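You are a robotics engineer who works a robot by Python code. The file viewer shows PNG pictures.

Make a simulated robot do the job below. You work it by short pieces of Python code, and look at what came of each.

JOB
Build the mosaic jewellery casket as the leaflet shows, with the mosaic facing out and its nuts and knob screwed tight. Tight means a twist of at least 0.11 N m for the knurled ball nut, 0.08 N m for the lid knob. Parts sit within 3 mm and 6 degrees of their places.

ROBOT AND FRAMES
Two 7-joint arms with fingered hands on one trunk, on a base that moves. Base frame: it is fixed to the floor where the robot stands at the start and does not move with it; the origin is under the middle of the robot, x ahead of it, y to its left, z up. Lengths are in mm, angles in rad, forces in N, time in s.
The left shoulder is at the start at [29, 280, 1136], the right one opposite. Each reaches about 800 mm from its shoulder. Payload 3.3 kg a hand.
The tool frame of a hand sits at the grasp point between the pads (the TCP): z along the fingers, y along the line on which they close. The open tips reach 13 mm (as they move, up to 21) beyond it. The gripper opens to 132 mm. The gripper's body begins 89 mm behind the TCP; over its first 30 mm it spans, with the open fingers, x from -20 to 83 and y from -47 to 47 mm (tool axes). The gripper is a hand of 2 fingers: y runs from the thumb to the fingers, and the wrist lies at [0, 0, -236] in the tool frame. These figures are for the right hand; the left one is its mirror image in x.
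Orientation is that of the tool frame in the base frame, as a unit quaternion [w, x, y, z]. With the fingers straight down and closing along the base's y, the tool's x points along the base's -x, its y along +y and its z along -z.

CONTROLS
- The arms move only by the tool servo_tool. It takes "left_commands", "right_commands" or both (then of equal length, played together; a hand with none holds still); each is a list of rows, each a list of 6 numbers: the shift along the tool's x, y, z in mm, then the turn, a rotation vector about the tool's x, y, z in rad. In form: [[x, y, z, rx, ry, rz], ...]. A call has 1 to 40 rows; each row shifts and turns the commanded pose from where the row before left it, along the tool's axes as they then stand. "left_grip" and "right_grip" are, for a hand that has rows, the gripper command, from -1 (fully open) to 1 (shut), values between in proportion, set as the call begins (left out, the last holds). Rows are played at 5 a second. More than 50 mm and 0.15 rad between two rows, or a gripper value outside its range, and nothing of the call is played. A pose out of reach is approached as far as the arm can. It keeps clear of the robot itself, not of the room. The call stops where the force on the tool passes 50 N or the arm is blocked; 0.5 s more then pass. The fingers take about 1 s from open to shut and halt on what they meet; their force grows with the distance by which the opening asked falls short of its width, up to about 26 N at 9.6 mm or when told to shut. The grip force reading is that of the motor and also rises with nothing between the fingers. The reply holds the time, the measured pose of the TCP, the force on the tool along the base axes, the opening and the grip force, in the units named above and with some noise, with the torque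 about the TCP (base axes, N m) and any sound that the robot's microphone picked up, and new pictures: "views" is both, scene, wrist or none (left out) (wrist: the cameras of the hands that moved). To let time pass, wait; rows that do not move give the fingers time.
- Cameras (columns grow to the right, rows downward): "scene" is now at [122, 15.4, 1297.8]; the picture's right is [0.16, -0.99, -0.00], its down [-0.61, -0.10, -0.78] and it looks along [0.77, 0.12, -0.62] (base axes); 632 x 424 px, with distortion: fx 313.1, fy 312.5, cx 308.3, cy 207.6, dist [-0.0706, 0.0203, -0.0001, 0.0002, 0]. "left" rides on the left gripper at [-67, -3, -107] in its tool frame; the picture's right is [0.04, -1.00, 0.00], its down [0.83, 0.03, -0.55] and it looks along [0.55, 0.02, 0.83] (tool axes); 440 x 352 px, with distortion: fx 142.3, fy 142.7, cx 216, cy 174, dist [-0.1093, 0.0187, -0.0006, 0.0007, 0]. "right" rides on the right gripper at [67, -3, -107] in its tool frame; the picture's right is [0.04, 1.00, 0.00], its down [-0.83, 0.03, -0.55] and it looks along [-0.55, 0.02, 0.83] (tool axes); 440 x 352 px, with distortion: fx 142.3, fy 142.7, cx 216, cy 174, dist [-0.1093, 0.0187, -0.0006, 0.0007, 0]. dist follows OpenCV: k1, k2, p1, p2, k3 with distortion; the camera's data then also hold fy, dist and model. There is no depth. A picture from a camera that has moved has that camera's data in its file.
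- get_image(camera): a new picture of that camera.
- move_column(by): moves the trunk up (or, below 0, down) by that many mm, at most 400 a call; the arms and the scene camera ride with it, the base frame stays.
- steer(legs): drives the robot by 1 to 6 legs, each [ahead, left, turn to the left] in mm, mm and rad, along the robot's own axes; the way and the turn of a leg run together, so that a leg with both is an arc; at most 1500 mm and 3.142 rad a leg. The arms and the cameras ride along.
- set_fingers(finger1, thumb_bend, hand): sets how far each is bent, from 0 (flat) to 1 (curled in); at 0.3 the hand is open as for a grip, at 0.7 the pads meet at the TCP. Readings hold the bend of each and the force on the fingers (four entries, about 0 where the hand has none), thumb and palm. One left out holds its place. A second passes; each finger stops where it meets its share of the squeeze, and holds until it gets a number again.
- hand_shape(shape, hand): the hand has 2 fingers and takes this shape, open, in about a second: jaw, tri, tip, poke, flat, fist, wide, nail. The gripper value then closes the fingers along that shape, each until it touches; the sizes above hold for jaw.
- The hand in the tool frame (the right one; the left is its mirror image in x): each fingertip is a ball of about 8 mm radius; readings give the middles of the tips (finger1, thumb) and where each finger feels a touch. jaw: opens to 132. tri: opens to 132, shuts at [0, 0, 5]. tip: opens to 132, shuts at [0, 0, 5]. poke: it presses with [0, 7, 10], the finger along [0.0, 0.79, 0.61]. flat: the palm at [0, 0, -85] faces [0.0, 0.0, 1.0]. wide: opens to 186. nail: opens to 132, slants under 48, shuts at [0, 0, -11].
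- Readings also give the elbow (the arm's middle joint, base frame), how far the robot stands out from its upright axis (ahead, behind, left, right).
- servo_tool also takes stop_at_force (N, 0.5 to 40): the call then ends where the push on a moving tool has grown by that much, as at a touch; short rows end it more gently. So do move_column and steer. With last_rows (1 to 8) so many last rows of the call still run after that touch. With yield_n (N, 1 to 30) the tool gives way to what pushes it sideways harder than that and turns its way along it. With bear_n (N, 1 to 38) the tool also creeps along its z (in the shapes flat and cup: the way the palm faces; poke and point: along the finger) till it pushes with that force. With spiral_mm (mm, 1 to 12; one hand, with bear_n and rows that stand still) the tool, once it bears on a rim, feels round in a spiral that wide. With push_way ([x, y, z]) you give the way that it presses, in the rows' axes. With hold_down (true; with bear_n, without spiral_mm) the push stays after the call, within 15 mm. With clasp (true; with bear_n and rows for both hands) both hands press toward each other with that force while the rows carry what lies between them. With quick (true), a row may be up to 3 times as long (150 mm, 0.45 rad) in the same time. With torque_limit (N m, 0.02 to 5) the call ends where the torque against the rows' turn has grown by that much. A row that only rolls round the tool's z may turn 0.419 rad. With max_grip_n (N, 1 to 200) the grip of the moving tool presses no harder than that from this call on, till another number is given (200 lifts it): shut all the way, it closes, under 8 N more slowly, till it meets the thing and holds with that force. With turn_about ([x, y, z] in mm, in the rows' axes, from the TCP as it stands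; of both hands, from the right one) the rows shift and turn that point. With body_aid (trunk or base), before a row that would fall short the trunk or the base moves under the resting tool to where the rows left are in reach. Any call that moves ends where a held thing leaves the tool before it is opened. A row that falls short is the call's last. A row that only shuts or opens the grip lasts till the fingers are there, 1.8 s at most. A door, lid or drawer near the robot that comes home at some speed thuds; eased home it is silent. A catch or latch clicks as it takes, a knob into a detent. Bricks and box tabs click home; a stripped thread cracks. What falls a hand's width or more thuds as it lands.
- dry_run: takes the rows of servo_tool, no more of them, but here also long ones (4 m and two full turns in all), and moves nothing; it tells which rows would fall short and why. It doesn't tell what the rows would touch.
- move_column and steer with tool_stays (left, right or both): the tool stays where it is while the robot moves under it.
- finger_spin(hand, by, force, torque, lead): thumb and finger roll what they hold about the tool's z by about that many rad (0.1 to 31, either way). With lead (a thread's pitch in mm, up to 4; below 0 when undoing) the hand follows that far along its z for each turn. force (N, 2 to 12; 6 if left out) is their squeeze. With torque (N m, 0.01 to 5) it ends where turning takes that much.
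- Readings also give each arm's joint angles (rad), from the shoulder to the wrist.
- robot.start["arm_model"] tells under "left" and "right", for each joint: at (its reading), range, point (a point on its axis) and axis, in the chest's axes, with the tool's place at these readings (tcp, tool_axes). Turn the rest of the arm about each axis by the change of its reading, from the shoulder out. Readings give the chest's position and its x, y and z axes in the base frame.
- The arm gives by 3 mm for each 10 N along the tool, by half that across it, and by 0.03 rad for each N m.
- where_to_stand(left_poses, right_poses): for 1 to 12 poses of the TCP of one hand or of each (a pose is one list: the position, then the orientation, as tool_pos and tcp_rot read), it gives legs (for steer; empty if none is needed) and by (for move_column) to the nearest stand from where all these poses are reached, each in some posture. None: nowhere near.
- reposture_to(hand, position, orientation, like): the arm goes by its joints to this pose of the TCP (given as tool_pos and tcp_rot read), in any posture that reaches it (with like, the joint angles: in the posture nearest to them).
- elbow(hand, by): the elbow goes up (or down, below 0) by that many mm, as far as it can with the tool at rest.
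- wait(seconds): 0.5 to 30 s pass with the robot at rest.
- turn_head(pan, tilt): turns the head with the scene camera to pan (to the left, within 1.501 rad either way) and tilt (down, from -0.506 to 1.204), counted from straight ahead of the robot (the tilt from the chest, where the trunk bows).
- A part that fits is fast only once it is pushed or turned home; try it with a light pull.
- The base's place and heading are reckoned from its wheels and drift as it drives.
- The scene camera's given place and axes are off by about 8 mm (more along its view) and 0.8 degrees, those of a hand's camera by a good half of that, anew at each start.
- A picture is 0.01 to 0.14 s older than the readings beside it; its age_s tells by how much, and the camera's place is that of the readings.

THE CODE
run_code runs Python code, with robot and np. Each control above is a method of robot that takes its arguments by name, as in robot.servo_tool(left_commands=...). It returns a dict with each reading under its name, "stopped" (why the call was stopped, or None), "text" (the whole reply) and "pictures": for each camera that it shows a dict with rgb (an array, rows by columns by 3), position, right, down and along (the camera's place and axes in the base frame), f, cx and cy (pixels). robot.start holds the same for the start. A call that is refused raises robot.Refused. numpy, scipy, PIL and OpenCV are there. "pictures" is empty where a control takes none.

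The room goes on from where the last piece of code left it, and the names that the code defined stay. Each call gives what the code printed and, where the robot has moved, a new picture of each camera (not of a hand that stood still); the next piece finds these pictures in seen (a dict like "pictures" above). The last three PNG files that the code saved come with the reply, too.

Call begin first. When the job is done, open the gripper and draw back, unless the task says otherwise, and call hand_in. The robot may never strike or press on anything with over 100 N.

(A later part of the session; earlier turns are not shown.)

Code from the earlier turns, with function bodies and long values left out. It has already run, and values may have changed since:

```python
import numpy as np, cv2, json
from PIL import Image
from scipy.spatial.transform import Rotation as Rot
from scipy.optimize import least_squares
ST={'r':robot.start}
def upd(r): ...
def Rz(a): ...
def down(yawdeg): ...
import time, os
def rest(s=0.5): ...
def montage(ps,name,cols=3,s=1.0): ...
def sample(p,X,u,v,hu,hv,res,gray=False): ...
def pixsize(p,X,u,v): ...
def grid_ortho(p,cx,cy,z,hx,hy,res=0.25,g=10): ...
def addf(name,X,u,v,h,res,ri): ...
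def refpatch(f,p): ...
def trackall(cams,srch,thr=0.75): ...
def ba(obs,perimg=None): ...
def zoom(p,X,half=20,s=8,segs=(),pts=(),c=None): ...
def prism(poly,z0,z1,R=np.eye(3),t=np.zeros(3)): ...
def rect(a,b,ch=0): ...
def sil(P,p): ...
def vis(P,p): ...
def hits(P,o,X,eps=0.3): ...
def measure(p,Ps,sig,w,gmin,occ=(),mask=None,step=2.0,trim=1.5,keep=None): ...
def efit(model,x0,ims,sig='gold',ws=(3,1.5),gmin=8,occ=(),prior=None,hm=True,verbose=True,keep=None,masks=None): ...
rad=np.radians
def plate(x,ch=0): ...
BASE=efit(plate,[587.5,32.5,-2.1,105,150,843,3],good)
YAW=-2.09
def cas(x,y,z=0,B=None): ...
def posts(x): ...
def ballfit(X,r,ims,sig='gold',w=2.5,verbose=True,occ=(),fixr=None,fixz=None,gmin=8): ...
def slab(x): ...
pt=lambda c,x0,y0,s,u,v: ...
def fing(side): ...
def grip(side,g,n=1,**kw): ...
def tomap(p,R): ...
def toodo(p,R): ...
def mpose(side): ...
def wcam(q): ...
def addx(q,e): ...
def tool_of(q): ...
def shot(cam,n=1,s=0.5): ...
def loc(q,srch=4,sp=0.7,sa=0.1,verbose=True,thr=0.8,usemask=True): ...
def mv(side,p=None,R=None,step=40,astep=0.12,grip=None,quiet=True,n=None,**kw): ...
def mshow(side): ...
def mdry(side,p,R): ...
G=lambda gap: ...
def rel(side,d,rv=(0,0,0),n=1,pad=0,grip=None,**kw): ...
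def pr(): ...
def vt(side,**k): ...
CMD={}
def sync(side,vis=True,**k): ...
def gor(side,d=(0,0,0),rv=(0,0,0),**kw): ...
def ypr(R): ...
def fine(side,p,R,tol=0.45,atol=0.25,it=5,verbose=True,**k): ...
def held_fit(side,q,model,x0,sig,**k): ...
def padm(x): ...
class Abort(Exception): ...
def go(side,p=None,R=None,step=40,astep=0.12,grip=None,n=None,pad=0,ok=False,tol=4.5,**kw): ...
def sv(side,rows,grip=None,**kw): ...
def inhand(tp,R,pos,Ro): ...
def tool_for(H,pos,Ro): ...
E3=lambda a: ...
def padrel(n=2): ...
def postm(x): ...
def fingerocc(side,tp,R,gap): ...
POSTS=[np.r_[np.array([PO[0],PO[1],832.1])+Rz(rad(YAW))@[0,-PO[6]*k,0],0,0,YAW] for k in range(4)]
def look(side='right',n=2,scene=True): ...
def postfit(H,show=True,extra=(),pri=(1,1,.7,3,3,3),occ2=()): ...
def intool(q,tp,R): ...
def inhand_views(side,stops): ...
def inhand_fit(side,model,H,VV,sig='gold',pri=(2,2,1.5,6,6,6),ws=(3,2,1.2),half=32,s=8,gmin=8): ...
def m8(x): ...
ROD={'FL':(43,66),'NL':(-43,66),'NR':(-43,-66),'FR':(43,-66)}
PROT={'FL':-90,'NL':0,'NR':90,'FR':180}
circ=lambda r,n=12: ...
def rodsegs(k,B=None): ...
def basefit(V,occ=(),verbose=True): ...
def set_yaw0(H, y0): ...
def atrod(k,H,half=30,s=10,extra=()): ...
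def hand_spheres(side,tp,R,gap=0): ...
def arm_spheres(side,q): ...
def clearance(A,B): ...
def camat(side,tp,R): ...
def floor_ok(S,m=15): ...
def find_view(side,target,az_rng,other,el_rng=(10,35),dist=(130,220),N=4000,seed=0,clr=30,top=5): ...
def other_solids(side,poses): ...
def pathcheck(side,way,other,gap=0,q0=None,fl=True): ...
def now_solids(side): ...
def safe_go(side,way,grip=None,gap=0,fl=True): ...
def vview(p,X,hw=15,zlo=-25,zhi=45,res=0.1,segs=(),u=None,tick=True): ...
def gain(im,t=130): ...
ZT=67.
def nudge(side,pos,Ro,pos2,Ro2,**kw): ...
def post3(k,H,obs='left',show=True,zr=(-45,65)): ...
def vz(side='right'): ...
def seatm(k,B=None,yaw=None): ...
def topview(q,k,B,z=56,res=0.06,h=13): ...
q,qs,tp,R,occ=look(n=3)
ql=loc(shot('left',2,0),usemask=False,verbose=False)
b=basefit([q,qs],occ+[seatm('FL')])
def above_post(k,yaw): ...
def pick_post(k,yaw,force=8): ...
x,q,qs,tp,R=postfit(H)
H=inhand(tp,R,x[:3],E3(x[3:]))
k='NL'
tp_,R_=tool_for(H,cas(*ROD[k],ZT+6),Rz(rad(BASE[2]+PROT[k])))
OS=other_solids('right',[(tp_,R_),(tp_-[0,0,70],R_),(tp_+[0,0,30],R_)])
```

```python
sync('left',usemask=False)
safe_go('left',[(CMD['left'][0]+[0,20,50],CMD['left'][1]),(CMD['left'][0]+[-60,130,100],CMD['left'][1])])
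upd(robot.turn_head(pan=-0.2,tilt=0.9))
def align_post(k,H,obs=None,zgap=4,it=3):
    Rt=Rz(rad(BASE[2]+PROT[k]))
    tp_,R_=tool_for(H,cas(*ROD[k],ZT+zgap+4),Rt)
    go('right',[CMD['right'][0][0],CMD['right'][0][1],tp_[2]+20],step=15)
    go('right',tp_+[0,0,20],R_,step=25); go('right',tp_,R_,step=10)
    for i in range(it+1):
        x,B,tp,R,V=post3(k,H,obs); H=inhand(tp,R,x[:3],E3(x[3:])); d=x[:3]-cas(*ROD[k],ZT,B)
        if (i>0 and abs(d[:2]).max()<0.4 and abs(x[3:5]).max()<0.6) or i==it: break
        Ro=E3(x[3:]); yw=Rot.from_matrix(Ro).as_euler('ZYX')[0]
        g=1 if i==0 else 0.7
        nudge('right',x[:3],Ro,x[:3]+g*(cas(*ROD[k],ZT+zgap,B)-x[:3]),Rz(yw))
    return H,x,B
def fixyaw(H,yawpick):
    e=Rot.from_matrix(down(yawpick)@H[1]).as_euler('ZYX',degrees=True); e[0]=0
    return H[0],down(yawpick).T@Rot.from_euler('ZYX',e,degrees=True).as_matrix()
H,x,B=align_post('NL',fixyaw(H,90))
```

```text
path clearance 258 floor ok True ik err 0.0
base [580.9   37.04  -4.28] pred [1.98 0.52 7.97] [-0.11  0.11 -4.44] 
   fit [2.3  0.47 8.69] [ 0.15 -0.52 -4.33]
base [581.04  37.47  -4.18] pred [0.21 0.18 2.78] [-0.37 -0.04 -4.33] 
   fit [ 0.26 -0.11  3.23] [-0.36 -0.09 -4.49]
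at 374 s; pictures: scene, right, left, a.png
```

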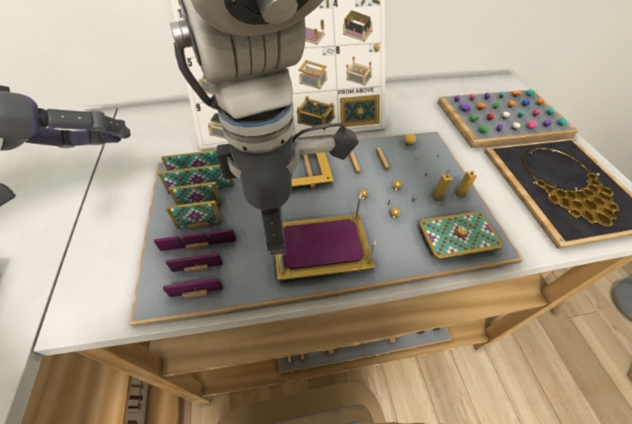

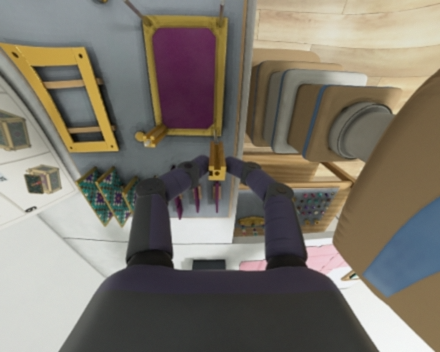

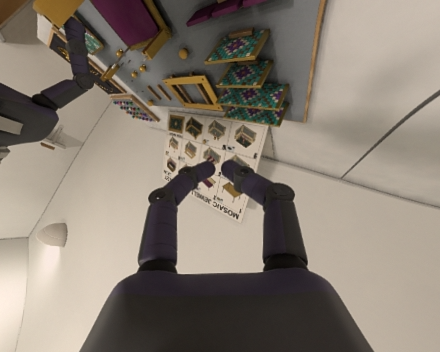

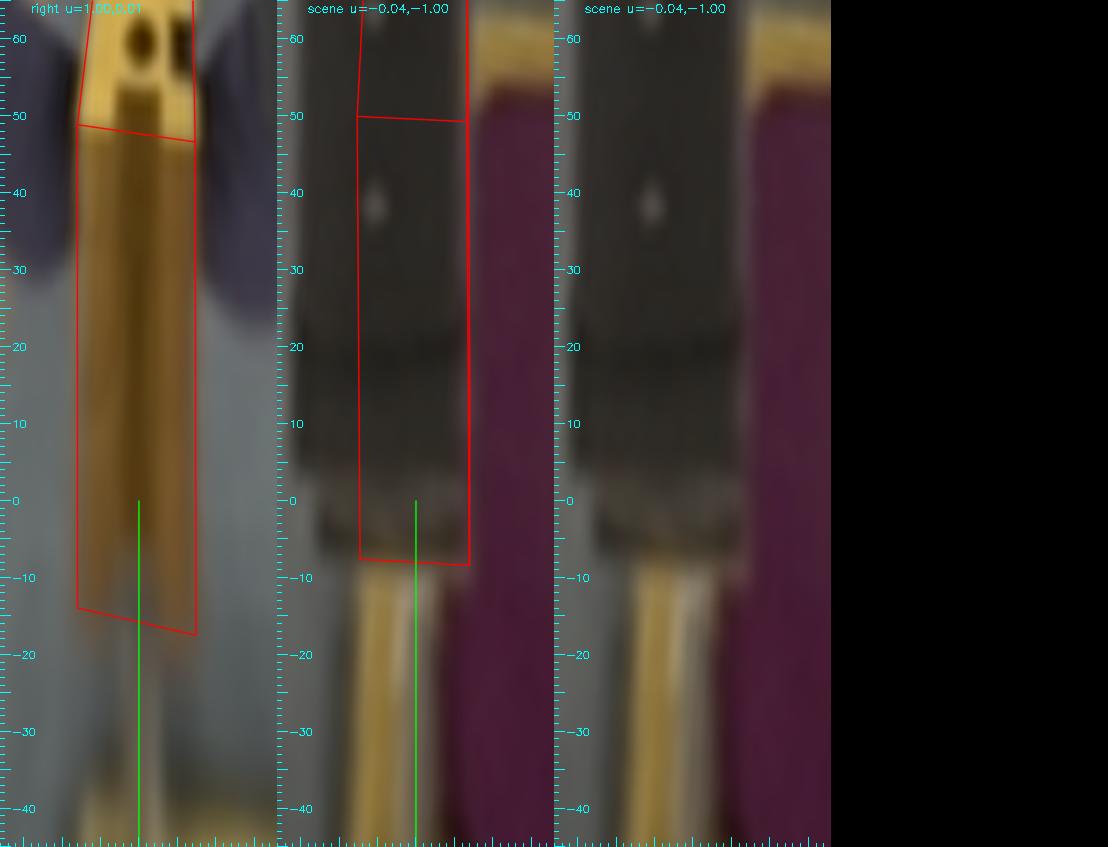

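```python
def depth(k,H):
    tp,R=vz(); d=tp+R@H[0]-cas(*ROD[k],ZT); print('  post bottom rel tip',d); return d
def insert_post(k,H,d0):
    r=gor('right',[0,0,-(d0+10)],step=1.5,stop_at_force=2.5,ok=True); rest(); mshow('right'); d=depth(k,H)
    if r['stopped']: return d
    r=gor('right',[-d[0]*.5,-d[1]*.5,-25],step=3,stop_at_force=3.5,ok=True); d=depth(k,H)
    if r['stopped']: return d
    r=gor('right',[-d[0]*.5,-d[1]*.5,-(59+d[2])],step=3,stop_at_force=3.5,ok=True); d=depth(k,H)
    if r['stopped']: return d
    out=Rz(rad(BASE[2]))@np.r_[np.sign(ROD[k]),0]*0.3
    r=gor('right',[out[0]-d[0],out[1]-d[1],0]); r=gor('right',[0,0,-11],step=1,stop_at_force=3,ok=True); rest(); mshow('right'); return depth(k,H)
d=insert_post('NL',H,3.2)
x,B,tp,R,V=post3('NL',H,None,zr=(-90,30))
```

```text
t=377.0 right p=[542.1 107.  943.3] ypr=[85.71  1.16  0.77] F=[-0.2, -0.4, -0.8] M=[0.0, 0.0, 0.03] gap=12.3 gf=8.4 stop=None
  post bottom rel tip [-0.99 -0.98 -8.99]
  post bottom rel tip [ -1.61  -1.2  -34.03]
  post bottom rel tip [ -0.58  -0.36 -60.69]
   msg: stopped in row 8 (right hand): the force on the tool changed by as much as was asked; the commanded pose now lies on the row's line, as far along as the tool got
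t=385.5 right p=[541.8 108.1 888.9] ypr=[85.55  1.17  0.77] F=[-2.5, 0.0, 0.7] M=[-0.01, -0.06, 0.03] gap=9.3 gf=7.8 stop=stopped in row 8 (right hand): the force on the tool changed by as much as was asked; the commanded pose now lies on the row's line, as far along as the tool got
t=386.0 right p=[541.9 108.2 888.9] ypr=[85.55  1.17  0.77] F=[-2.8, -0.5, 0.7] M=[0.0, -0.02, -0.04] gap=9.3 gf=8.0 stop=None
  post bottom rel tip [ -0.65  -0.14 -64.8 ]
base [580.84  37.33  -4.21] pred [ -0.42   0.33 -64.89] [-0.37 -0.05 -4.42] 
   fit [  0.08  -0.02 -65.03] [  1.25   0.06 -11.24]
at 387 s; pictures: scene, right, a.png
```

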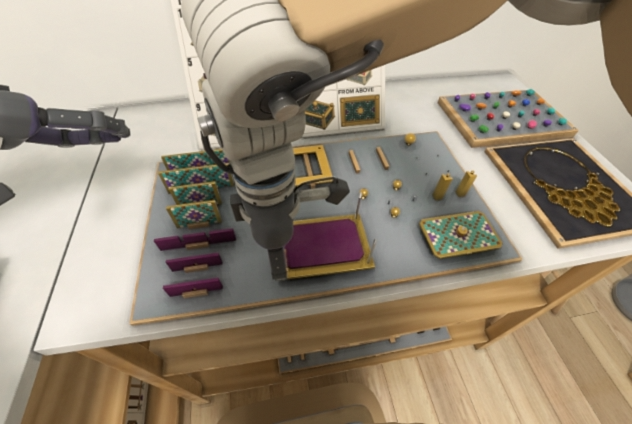

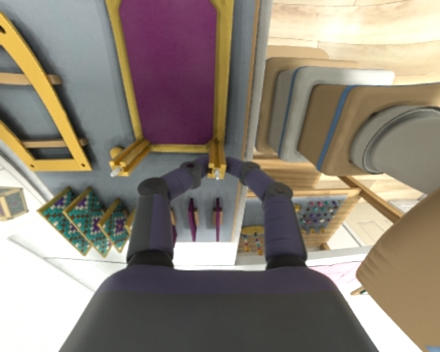

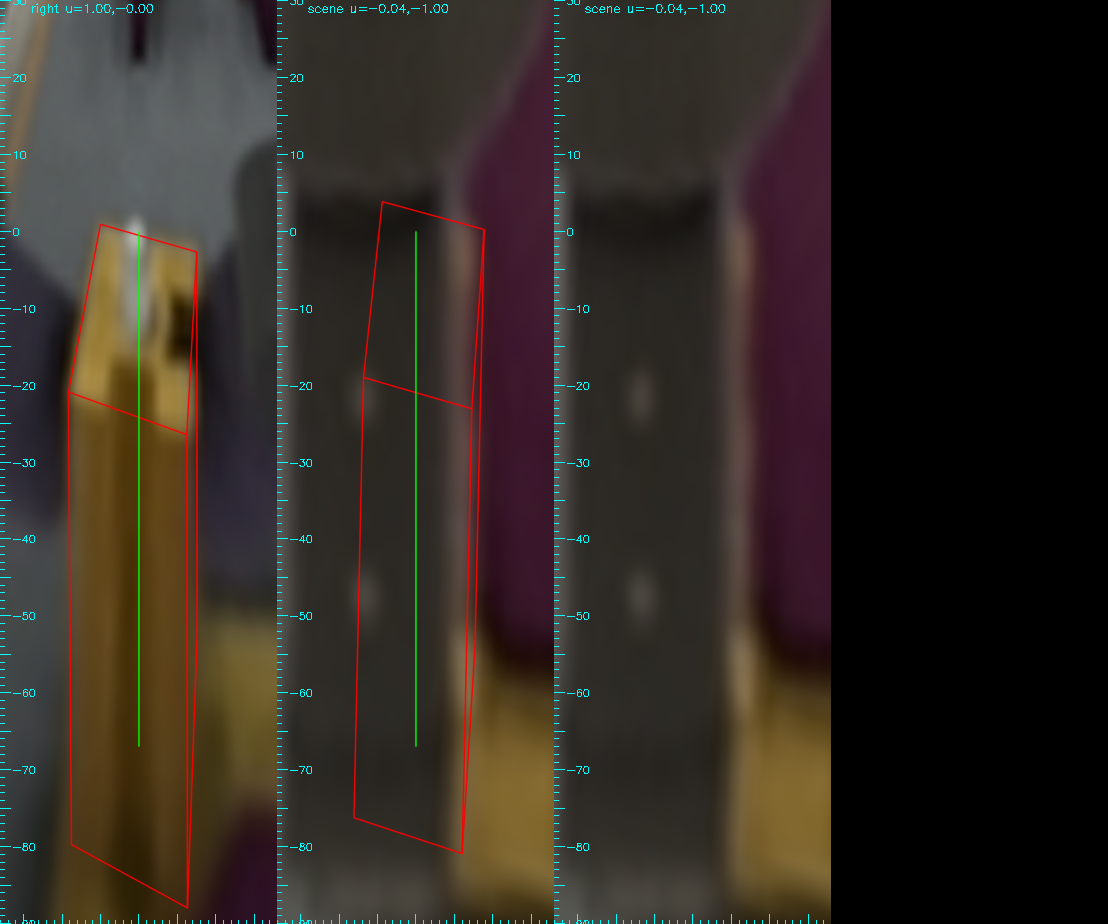

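```python
def postyaw(q,k,B,z0=56.3,show=None):
    """match a drawn top face; returns yaw, dx, dy"""
    res=0.2;h=9.; C=cas(*ROD[k],z0,B); Rb=Rz(rad(B[2]+PROT[k]))
    im=sample(q,C,Rb@[1,0,0],Rb@[0,1,0],h,h,res)[0].astype(np.float32); S=im[...,0]+im[...,1]-im[...,2]
    a=np.arange(-h,h+1e-6,res); A,Bb=np.meshgrid(a,a); sg=lambda t:1/(1+np.exp(-t/0.35))
    def mdl(x):
        c,s=np.cos(rad(x[0])),np.sin(rad(x[0])); X=c*(A-x[1])+s*(Bb-x[2]); Y=-s*(A-x[1])+c*(Bb-x[2])
        m=sg(7.2-abs(X))*sg(7.2-abs(Y)); m*=1-sg(X-3.8)*sg(2.7-abs(Y)); m*=1-sg(-Y-3.8)*sg(2.7-abs(X)); return m
    d=q['position']-C; d=Rb.T@d; tip=-d[:2]/d[2]*11/(1-11/d[2]); t=np.clip((A*tip[0]+Bb*tip[1])/(tip@tip),0,1)
    wt=(np.hypot(A-t*tip[0],Bb-t*tip[1])>3.0).ravel()
    def res_(x):
        m=mdl(x).ravel()[wt]; Am=np.c_[m,np.ones_like(m),A.ravel()[wt]*(1-m),Bb.ravel()[wt]*(1-m)]; y=S.ravel()[wt]
        return Am@np.linalg.lstsq(Am,y,rcond=None)[0]-y
    s=min([least_squares(res_,[y0,0,0],loss='soft_l1',f_scale=20,diff_step=None,x_scale=[5,1,1]) for y0 in(-8,0,8)],key=lambda s:s.cost)
    return np.r_[s.x[0],(Rb@np.r_[s.x[1:],0])[:2]]
q=V[0]
print(postyaw(q,'NL',B),postyaw(q,'FL',B))
montage([gain(topview(q,'NL',B,56.3)),gain(topview(q,'FL',B,56.3))],'a.png',2)
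```

```text
[-4.81  0.01 -0.58] [-1.17 -0.41 -0.14]
at 387 s; pictures: a.png
```

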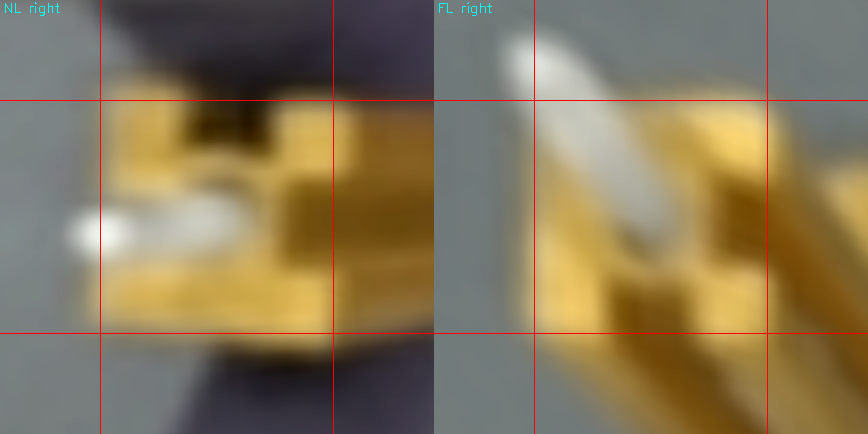

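```python
def turn_about(side,C,deg,d=(0,0,0)):
    p,R=CMD[side]; dR=Rz(rad(deg)); return go(side,np.array(C)+dR@(p-np.array(C))+d,dR@R,astep=0.03)
CMD['right']=vz()
turn_about('right',cas(*ROD['NL'],45,B),4.8,[-0.7,0,0.3]); rest(); mshow('right')
q=loc(shot('right',2),verbose=False); b=basefit([q],fingerocc('right',*tool_of(q),9)+[seatm('FL'),seatm('NL')]); B=np.r_[b,BASE[3:]]
print(postyaw(q,'NL',B))
grip('right',G(30)); rest(); gor('right',[0,0,45],step=10)
def survey(ks,side='right'):
    q,qs,tp,R,occ=look(side,n=3); b=basefit([q,qs],occ+[seatm(k) for k in ks]); BASE[:3]=b
    for k in ks: print(k,postyaw(q,k,BASE),postyaw(qs,k,BASE))
    montage([gain(topview(v,k,BASE,56.3,0.08)) for v in(q,qs) for k in ks],'a.png',len(ks)); return q,qs
q,qs=survey(['NL','FL'])
```

```text
t=389.0 right p=[541.6 108.4 888.9] ypr=[90.33  0.97  0.81] F=[-0.9, -0.3, 0.3] M=[-0.01, -0.03, -0.01] gap=9.2 gf=8.4 stop=None
fit [581.33  37.3   -4.27] sd [0.03 0.08 0.04] n 179 med 0.05
[ 1.41  0.41 -0.44]
fit [580.94  36.98  -4.14] sd [0.05 0.1  0.07] n 278 med 0.21
NL [ 0.42  0.24 -0.11] [ 8.27 -1.15 -1.29]
FL [-1.82 -0.26 -0.02] [-39.58   0.58  -6.87]
at 393 s; pictures: scene, right, a.png
```

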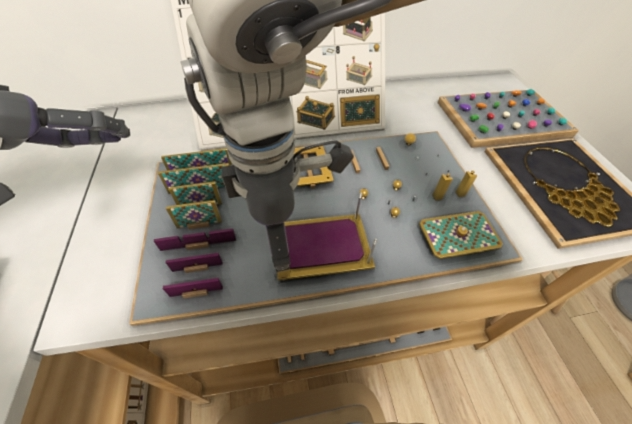

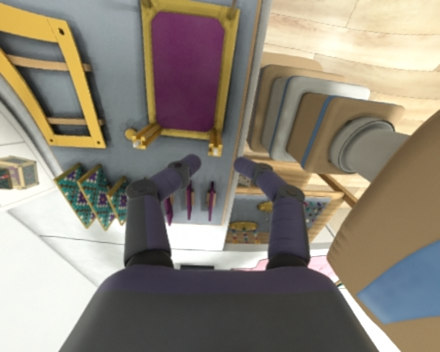

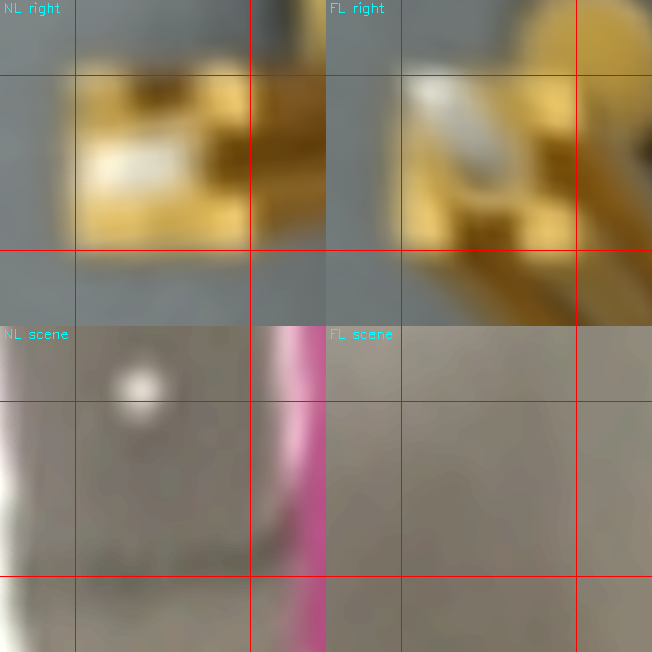

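```python
gor('right',[0,0,35],step=12); sync('right')
upd(robot.turn_head(pan=-0.4,tilt=0.85))
H=pick_post(2,90)
x,q,qs,tp,R=postfit(H); H=inhand(tp,R,x[:3],E3(x[3:])); os.rename('a.png','c.png')
k='NR'; tp_,R_=tool_for(H,cas(*ROD[k],ZT+6),Rz(rad(BASE[2]+PROT[k]))); print(tp_,ypr(R_),mdry('right',tp_,R_))
H,x,B=align_post('NR',fixyaw(H,90))
```

```text
fine right err [-0.2  -0.43  0.65] [-0.03  0.07  0.15] it 4
fit [ 643.63 -200.85   -1.32] sd [0.11 0.2  1.16] n 45 med 0.16
fine right err [1.05 0.13 0.18] [-0.09  0.18  0.18] it 4
t=412.8 right p=[ 644.8 -202.3  875. ] ypr=[88.06  0.08  0.08] F=[-0.2, 0.0, -0.8] M=[-0.02, 0.01, 0.02] gap=10.1 gf=8.2 stop=None
jaw 10.1 [[-0.1, 15.5, 5.0], [-0.3, -11.0, 4.2]] [0.66, 0.68] 8.2 [7.1, 0.0, 0.1, 0.0, 7.5, 0.0]
t=416.1 right p=[ 642.6 -200.7  937.1] ypr=[87.89  0.16 -0.  ] F=[0.2, 0.2, -1.1] M=[-0.01, 0.02, 0.0] gap=10.0 gf=7.5 stop=None
pred [ 642.11 -201.04  890.95    0.     -0.05   -2.12] 
fit  [ 642.01 -200.18  892.69    0.59   -2.35   -0.77]
[533.76 -22.85 960.53] [174.69   0.73   2.46] every row is in reach
base [581.29  37.41  -4.24] pred [-0.99 -1.58  6.94] [-0.2   0.18 85.54] 
   fit [ 0.24 -1.48  7.12] [-2.49  3.46 84.71]
base [581.28  37.5   -4.17] pred [ 0.27 -0.09  4.22] [-0.08 -0.29 84.78] 
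   fit [1.18 0.28 3.66] [-0.94 -1.27 81.45]
base [581.24  37.37  -4.17] pred [0.32 0.41 3.17] [ 0.02  0.16 81.46] 
   fit [2.36 0.04 0.27] [-5.05  0.42 82.11]
base [581.32  37.69  -4.25] pred [0.36 0.14 4.24] [ 0.14 -0.07 82.16] 
   fit [0.54 0.04 3.94] [-0.91 -0.15 81.98]
at 426 s; pictures: scene, right, b.png, c.png, a.png
```

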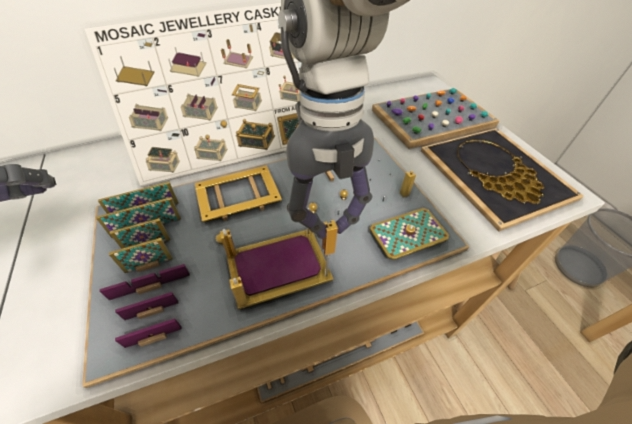

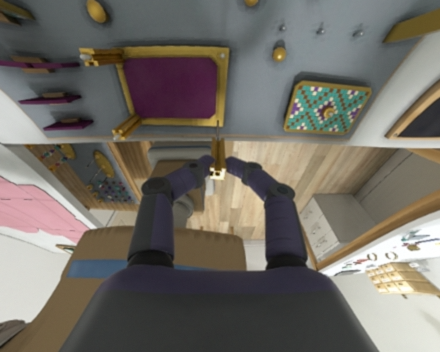

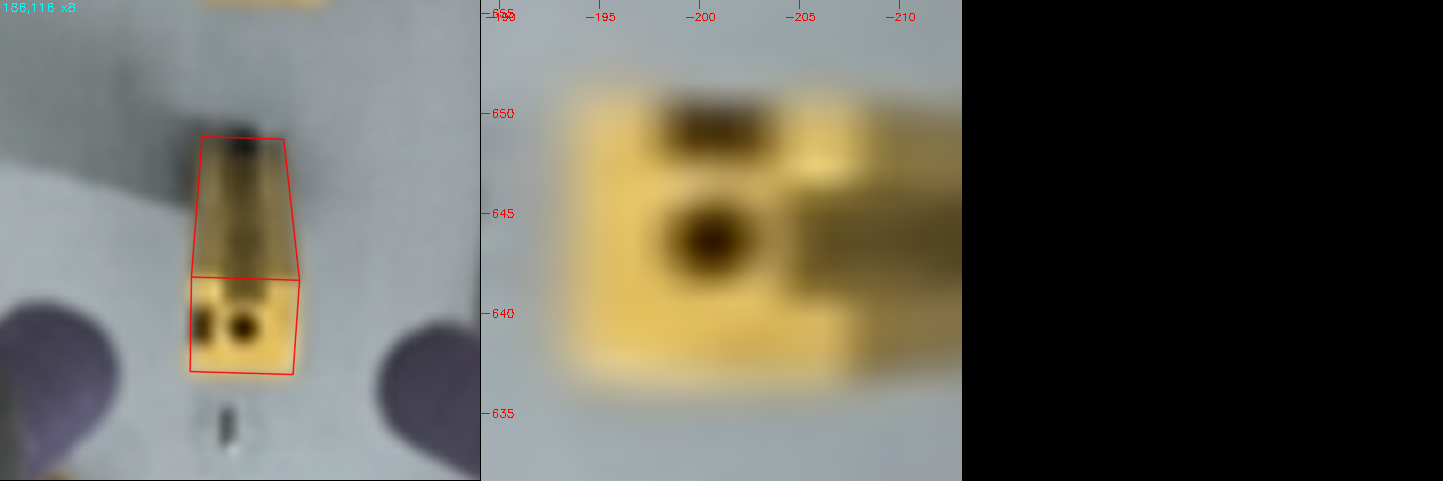

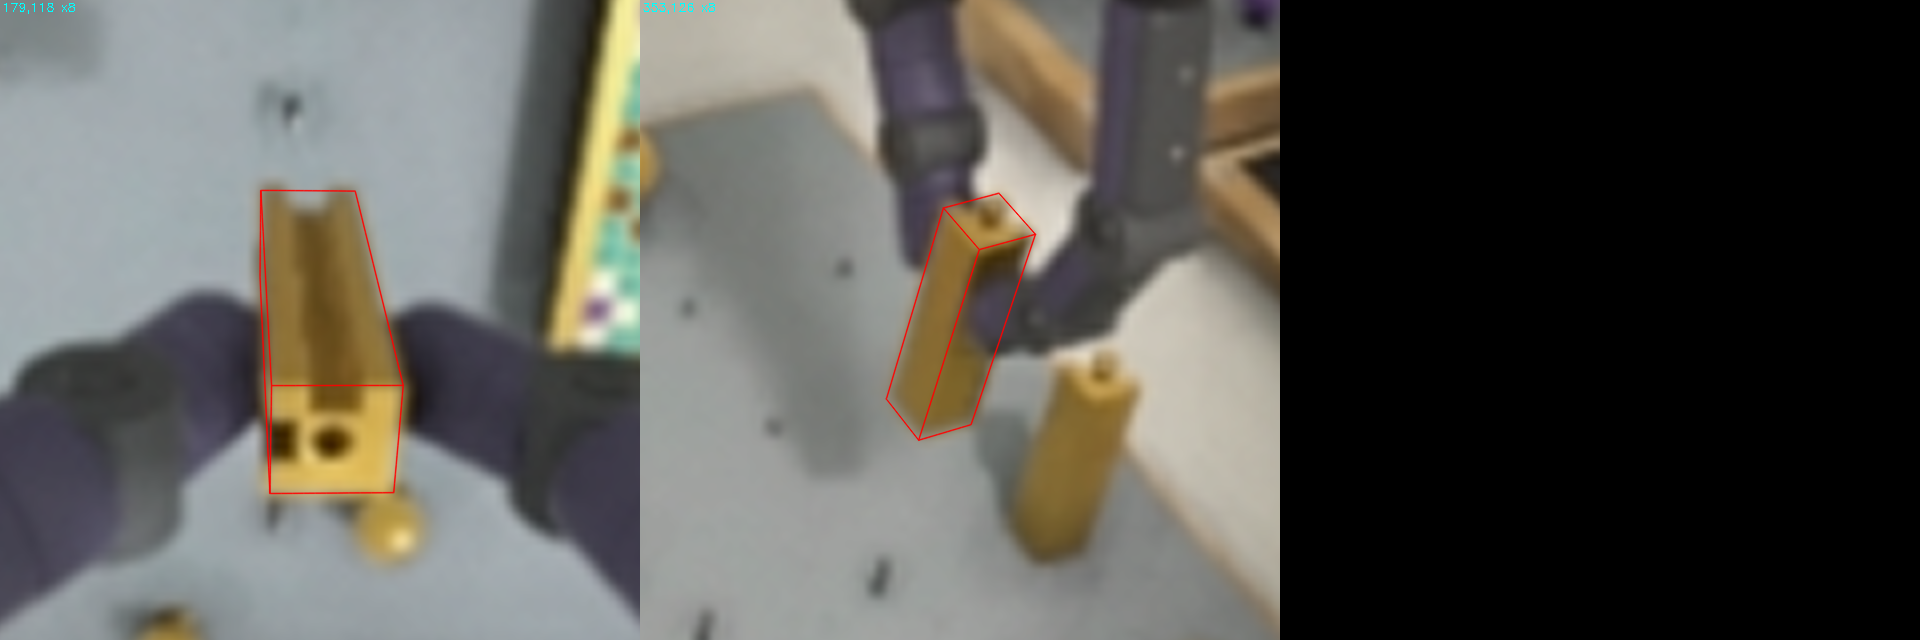

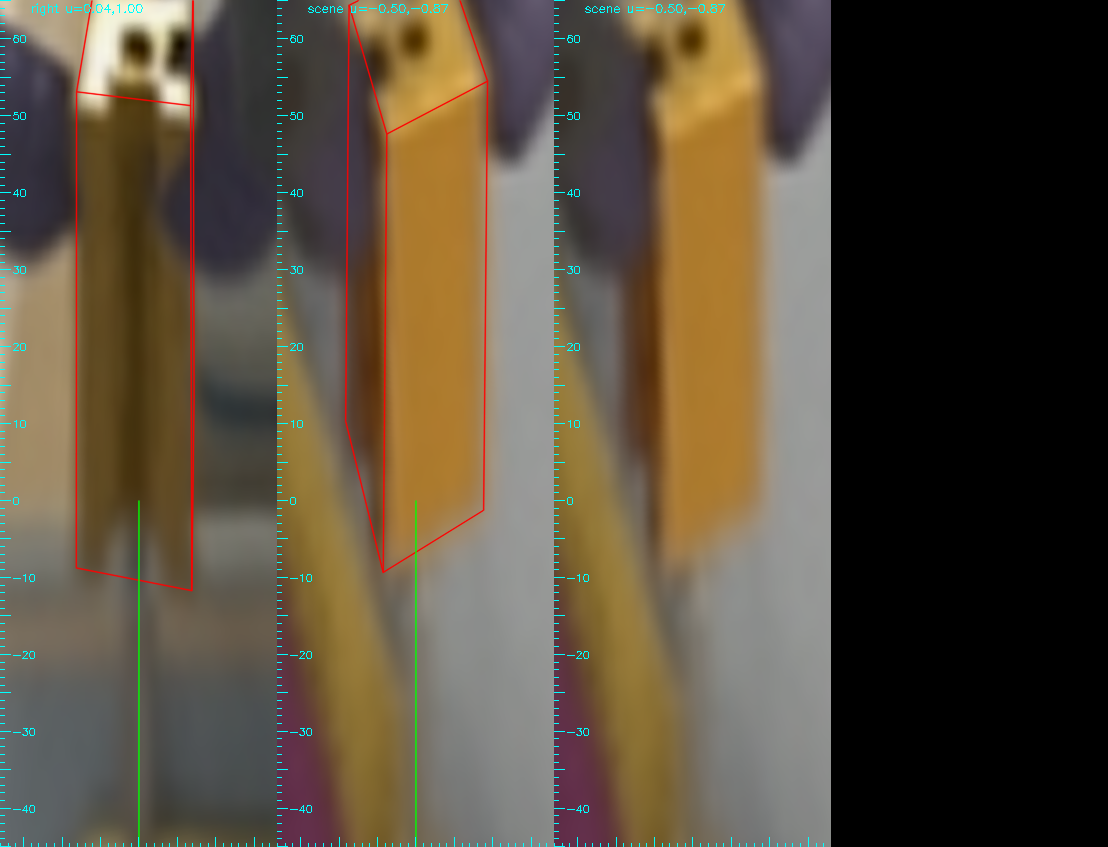

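```python
mshow('right'); fing('right')
tp_,R_=CMD['right']
OS=other_solids('right',[(tp_,R_),(tp_-[0,0,70],R_),(tp_+[0,0,30],R_)])
sync('left',usemask=False)
VW=find_view('left',cas(*ROD['NR'],ZT+5),(100,130),OS,clr=50,dist=(170,300),el_rng=(8,30))
```

```text
t=426.1 right p=[536.8 -27.  961. ] ypr=[175.67  -7.71  -0.51] F=[0.5, -0.4, -0.6] M=[-0.05, 0.0, 0.01] gap=7.7 gf=8.0 stop=None
jaw 7.7 [[-0.3, 12.3, 3.9], [-0.5, -8.8, 3.6]] [0.68, 0.69] 8.0 [7.1, 0.0, 0.0, 0.0, 8.9, 0.0]
1.98 tp [412.94  57.8  892.49] z [-0.17 -0.53 -0.83] az,el [102.03  15.85] D 172 [377.  73.] q [ 1.99  0.03 -1.94  2.16 -0.49 -0.01 -0.66]
1.8 tp [597.2  156.28 909.53] z [ 0.47 -0.46 -0.75] az,el [104.26  13.71] D 226 [60. 51.] q [ 2.    0.3  -1.97  2.26 -0.8  -0.54  2.07]
1.76 tp [392.78 -20.55 950.2 ] z [-0.07 -0.79 -0.61] az,el [126.72  17.  ] D 174 [358.  68.] q [ 1.91 -0.02 -1.84  2.23 -0.36 -0.38  0.03]
1.76 tp [382.55  -5.87 987.6 ] z [-0.14 -0.89 -0.43] az,el [128.18  16.36] D 200 [372.  64.] q [ 1.78  0.17 -1.85  2.34 -0.17 -0.4  -0.01]
1.63 tp [ 383.62   34.73 1004.1 ] z [-0.19 -0.97 -0.13] az,el [123.58   8.26] D 218 [373.  54.] q [ 1.48  0.46 -1.96  2.4   0.17 -0.19 -0.48]
at 427 s; pictures: scene
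```

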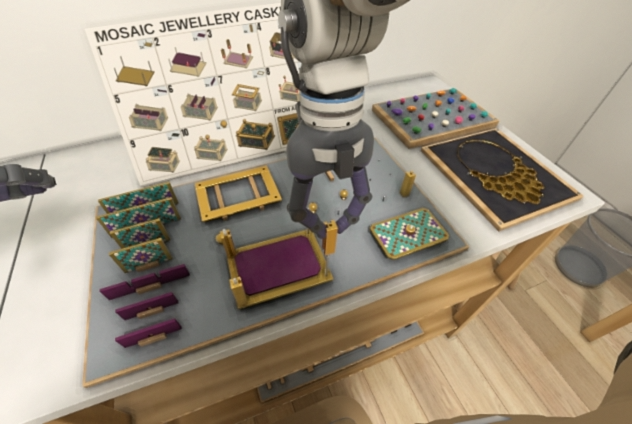

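```python
_,tpL,RL=VW[1][:3]; tpL=tpL+[0,5,12]
safe_go('left',[(tpL+[0,90,110],RL),(tpL+[0,10,50],RL),(tpL,RL)])
x,B,tp,R,V=post3('NR',H,'left')
```

```text
path clearance 113 floor ok True ik err 0.0
base [581.41  37.2   -4.16] pred [ 0.22 -0.55  2.9 ] [-0.89 -0.07 81.96] 
   fit [ 1.24 -0.7   3.28] [ 0.22 -0.3  83.28]
at 431 s; pictures: scene, left, a.png
```

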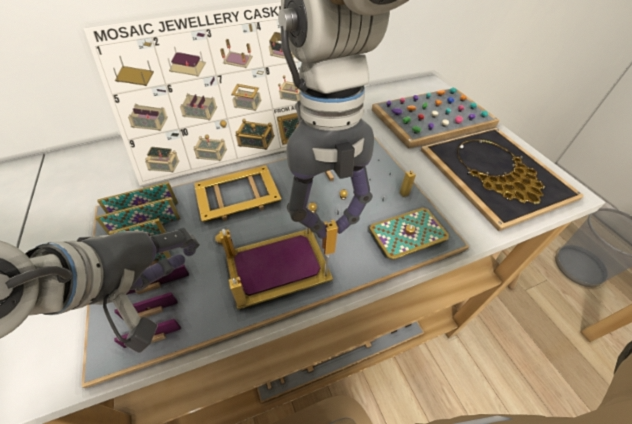

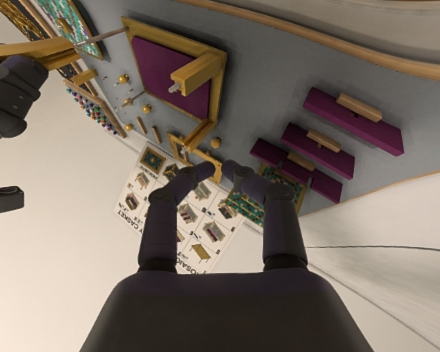

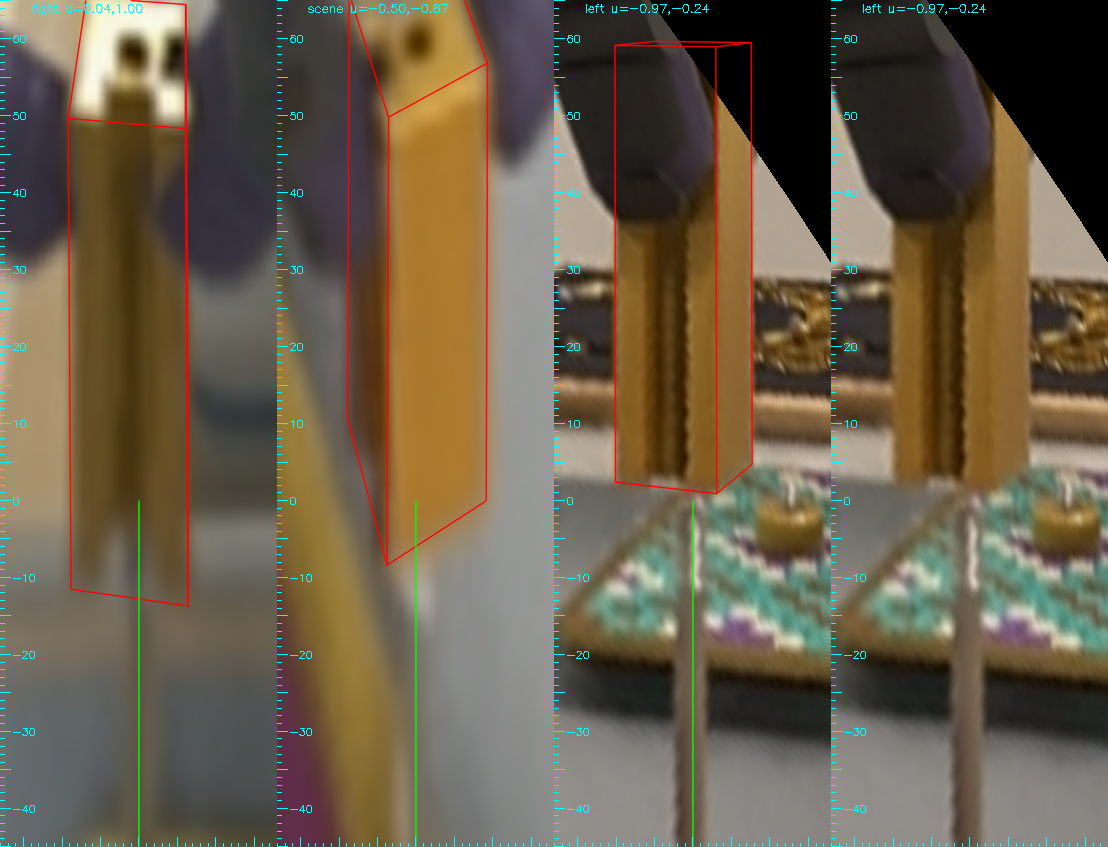

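```python
BASE[:3]=B[:3]
H=inhand(tp,R,x[:3]+[-0.15,0.1,0],E3(x[3:]))
def fix_and_check(k,H,obs,x,B,it=3):
    for i in range(it):
        d=x[:3]-cas(*ROD[k],ZT,B)
        if abs(d[:2]).max()<0.45 and abs(x[3:5]).max()<0.8: return x,B,d
        Ro=E3(x[3:]); yw=Rot.from_matrix(Ro).as_euler('ZYX')[0]; g=1 if i==0 else 0.7
        nudge('right',x[:3],Ro,x[:3]+g*(cas(*ROD[k],ZT+3.5,B)-x[:3]),Rz(yw))
        x,B,tp,R,V=post3(k,H,obs)
    return x,B,x[:3]-cas(*ROD[k],ZT,B)
x,B,d=fix_and_check('NR',H,'left',x,B)
if abs(d[:2]).max()<0.7:
    d=insert_post('NR',H,d[2])
    q=loc(shot('right',2),verbose=False); b=basefit([q],fingerocc('right',*tool_of(q),9)+[seatm(k) for k in('FL','NL','NR')]); B=np.r_[b,BASE[3:]]
    print(postyaw(q,'NR',B)); Image.fromarray(gain(topview(q,'NR',B,56.3))).save('b.png')
```

```text
base [581.37  37.29  -4.2 ] pred [0.49 0.05 3.05] [ 0.18 -0.34 83.31] 
   fit [ 0.75 -0.18  2.8 ] [ 0.22 -0.61 83.18]
base [581.34  37.11  -4.19] pred [-0.05 -0.02  3.64] [-0.25  0.69 83.29] 
   fit [ 0.21 -0.18  3.69] [-0.3   0.56 83.27]
t=436.3 right p=[536.6 -25.4 947.6] ypr=[175.6   -7.33   0.51] F=[0.3, 0.2, -0.4] M=[0.03, -0.05, -0.02] gap=7.9 gf=8.1 stop=None
  post bottom rel tip [ -0.13   0.73 -10.94]
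  post bottom rel tip [  0.32   0.09 -35.93]
  post bottom rel tip [  0.96   0.74 -59.19]
   msg: stopped in row 5 (right hand): the force on the tool changed by as much as was asked; the commanded pose now lies on the row's line, as far along as the tool got
t=444.0 right p=[536.4 -26.  896.1] ypr=[175.6   -7.21   0.51] F=[1.7, 1.5, -0.6] M=[0.01, -0.01, 0.03] gap=8.2 gf=8.2 stop=stopped in row 5 (right hand): the force on the tool changed by as much as was asked; the commanded pose now lies on the row's line, as far along as the tool got
t=444.5 right p=[536.2 -25.8 895.8] ypr=[175.49  -7.21   0.51] F=[3.3, 1.4, -0.6] M=[-0.01, -0.04, 0.01] gap=8.2 gf=7.8 stop=None
  post bottom rel tip [ -0.2    0.   -62.46]
fit [581.02  36.91  -4.21] sd [0.03 0.07 0.04] n 219 med 0.2
[-0.89 -2.5  -0.08]
at 446 s; pictures: scene, right, a.png, b.png
```

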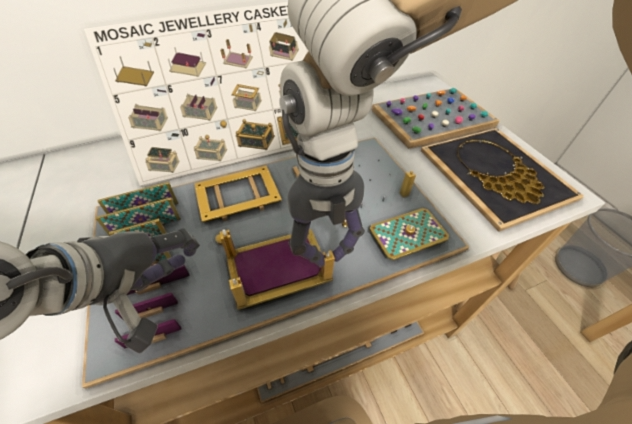

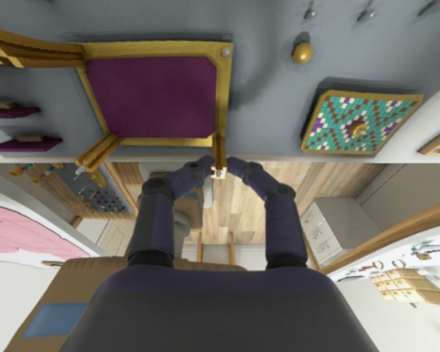

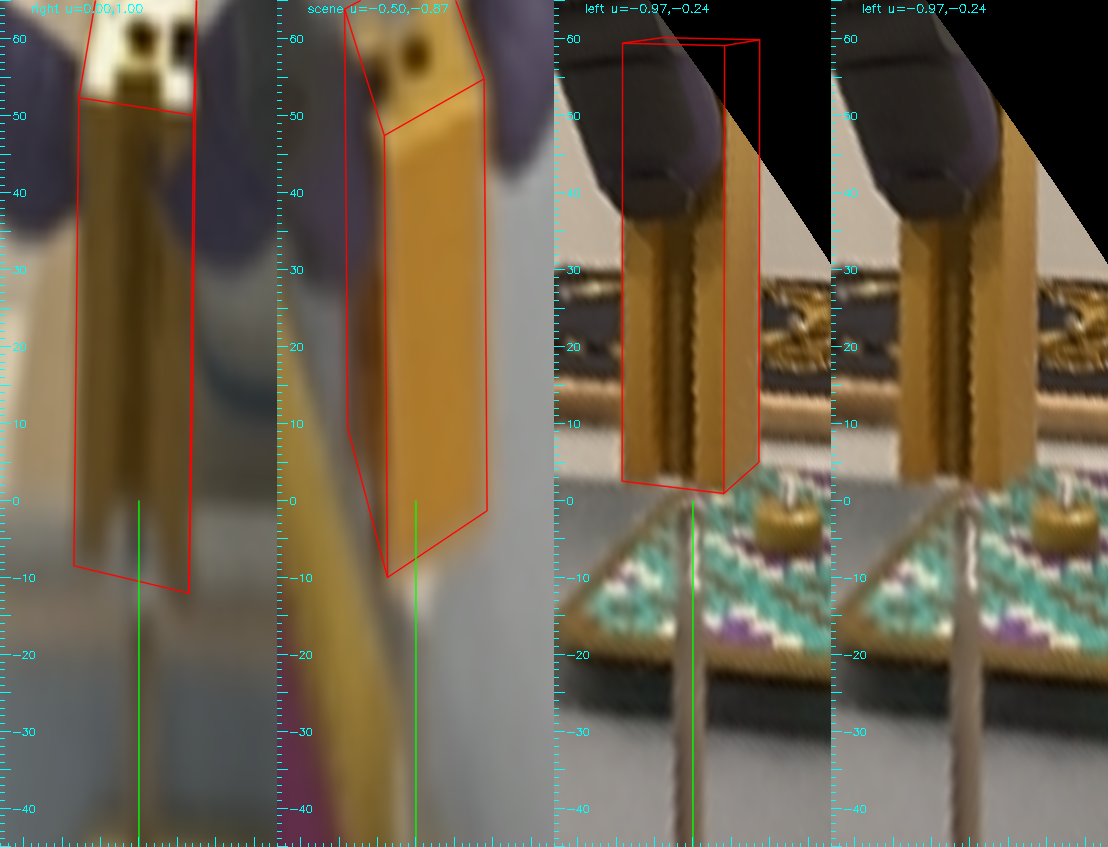

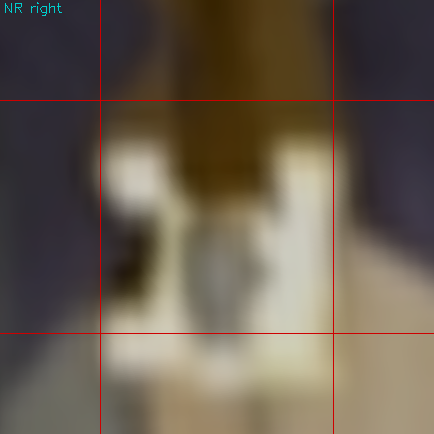

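```python
def force(side,s=0.6): return np.array(rest(s)[side+'_force'],float)
def seat(side,maxdown,fz=2.5,step=1.0,k=0.15,verbose=True):
    z=0
    while z<maxdown:
        f=force(side)
        if f[2]>fz: break
        lat=np.where(abs(f[:2])>0.9,f[:2]*k,0); dz=step if np.hypot(*f[:2])<3.5 else 0.2
        gor(side,[lat[0],lat[1],-dz]); z+=dz
    f=force(side)
    if verbose: print('seat: went',round(z,1),'F',f,'gap',ST['r'][side+'_finger_gap'])
    return z,f
CMD['right']=vz()
seat('right',9); depth('NR',H)
def yawcheck(k,ks):
    q=loc(shot('right',2),verbose=False); b=basefit([q],fingerocc('right',*tool_of(q),9)+[seatm(j) for j in ks]); B=np.r_[b,BASE[3:]]
    y=postyaw(q,k,B); print(y); Image.fromarray(gain(topview(q,k,B,56.3))).save('b.png'); return y,B
y,B=yawcheck('NR',['FL','NL','NR'])
```

```text
seat: went 6.0 F [-1.2  0.1  5.3] gap 6.9
  post bottom rel tip [  0.67  -0.34 -66.49]
fit [581.06  37.01  -4.24] sd [0.03 0.06 0.03] n 222 med 0.16
[-2.15  0.83  0.13]
at 454 s; pictures: scene, right, b.png
```

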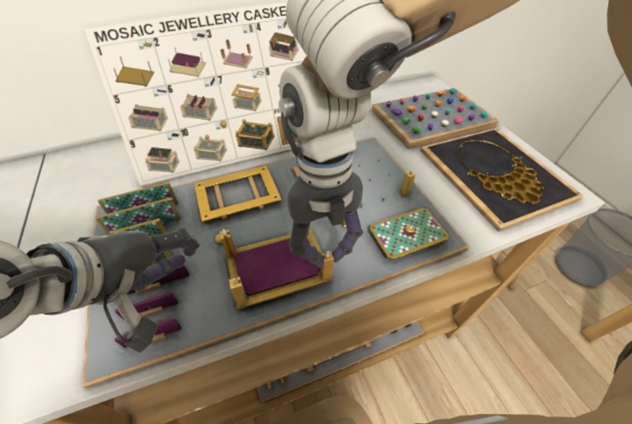

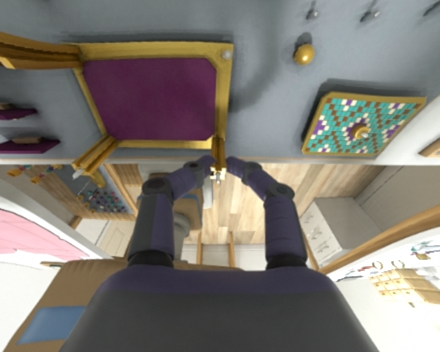

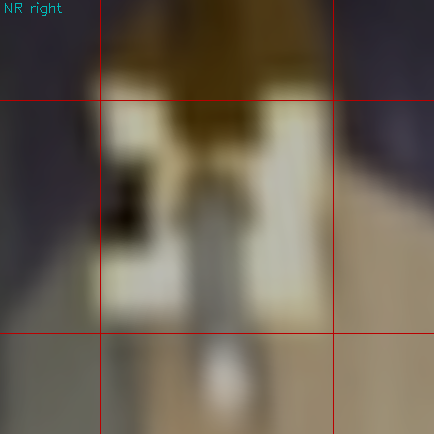

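```python
turn_about('right',cas(*ROD['NR'],45,B),2.0,[0,0,0.9]); grip('right',G(30)); rest(); gor('right',[0,0,50],step=10)
q,qs=survey(['NR','NL','FL']); os.rename('a.png','d.png')
gor('right',[0,0,35],step=12); sync('right')
go('right',[600,-140,985],down(90))
print(mdry('right',[642,-249,965],down(-2)))
H=pick_post(3,0,force=6)
x,q,qs,tp,R=postfit(H); H=inhand(tp,R,x[:3],E3(x[3:])); os.utime('d.png')
```

```text
fit [581.26  37.31  -4.23] sd [0.03 0.05 0.05] n 272 med 0.09
NR [ 0.87  0.   -0.39] [-0.27 -1.62 -0.01]
NL [ 8.56 -0.09 -1.01] [ 1.31 -0.21 -0.12]
FL [-1.57 -0.53 -0.31] [-0.86 -0.87  0.33]
every row is in reach
fine right err [-0.35 -0.12 -0.49] [-0.01 -0.16 -0.05] it 1
fit [ 642.12 -249.23   -1.55] sd [0.24 0.11 1.09] n 49 med 0.16
fine right err [ 0.54 -0.26  0.22] [ 0.02 -0.21 -0.17] it 4
t=478.1 right p=[ 643.3 -249.5  877.1] ypr=[-2.18 -0.22  0.23] F=[0.4, -0.2, 0.6] M=[0.01, -0.04, 0.0] gap=11.6 gf=6.0 stop=None
jaw 11.6 [[0.5, 15.2, 5.6], [0.5, -10.9, 4.3]] [0.66, 0.68] 6.0 [4.5, 0.0, 0.0, 0.1, 4.5, 0.0]
t=481.4 right p=[ 642.4 -249.8  939.5] ypr=[-2.29  0.22 -0.23] F=[0.4, -0.4, -0.8] M=[0.01, -0.01, 0.02] gap=11.6 gf=6.2 stop=None
pred [ 641.01 -249.49  893.1    -0.41    0.26   -2.09] 
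fit  [ 642.33 -249.3   893.5    -2.83   -0.88   -1.17]
at 482 s; pictures: scene, right, b.png, a.png, d.png
```

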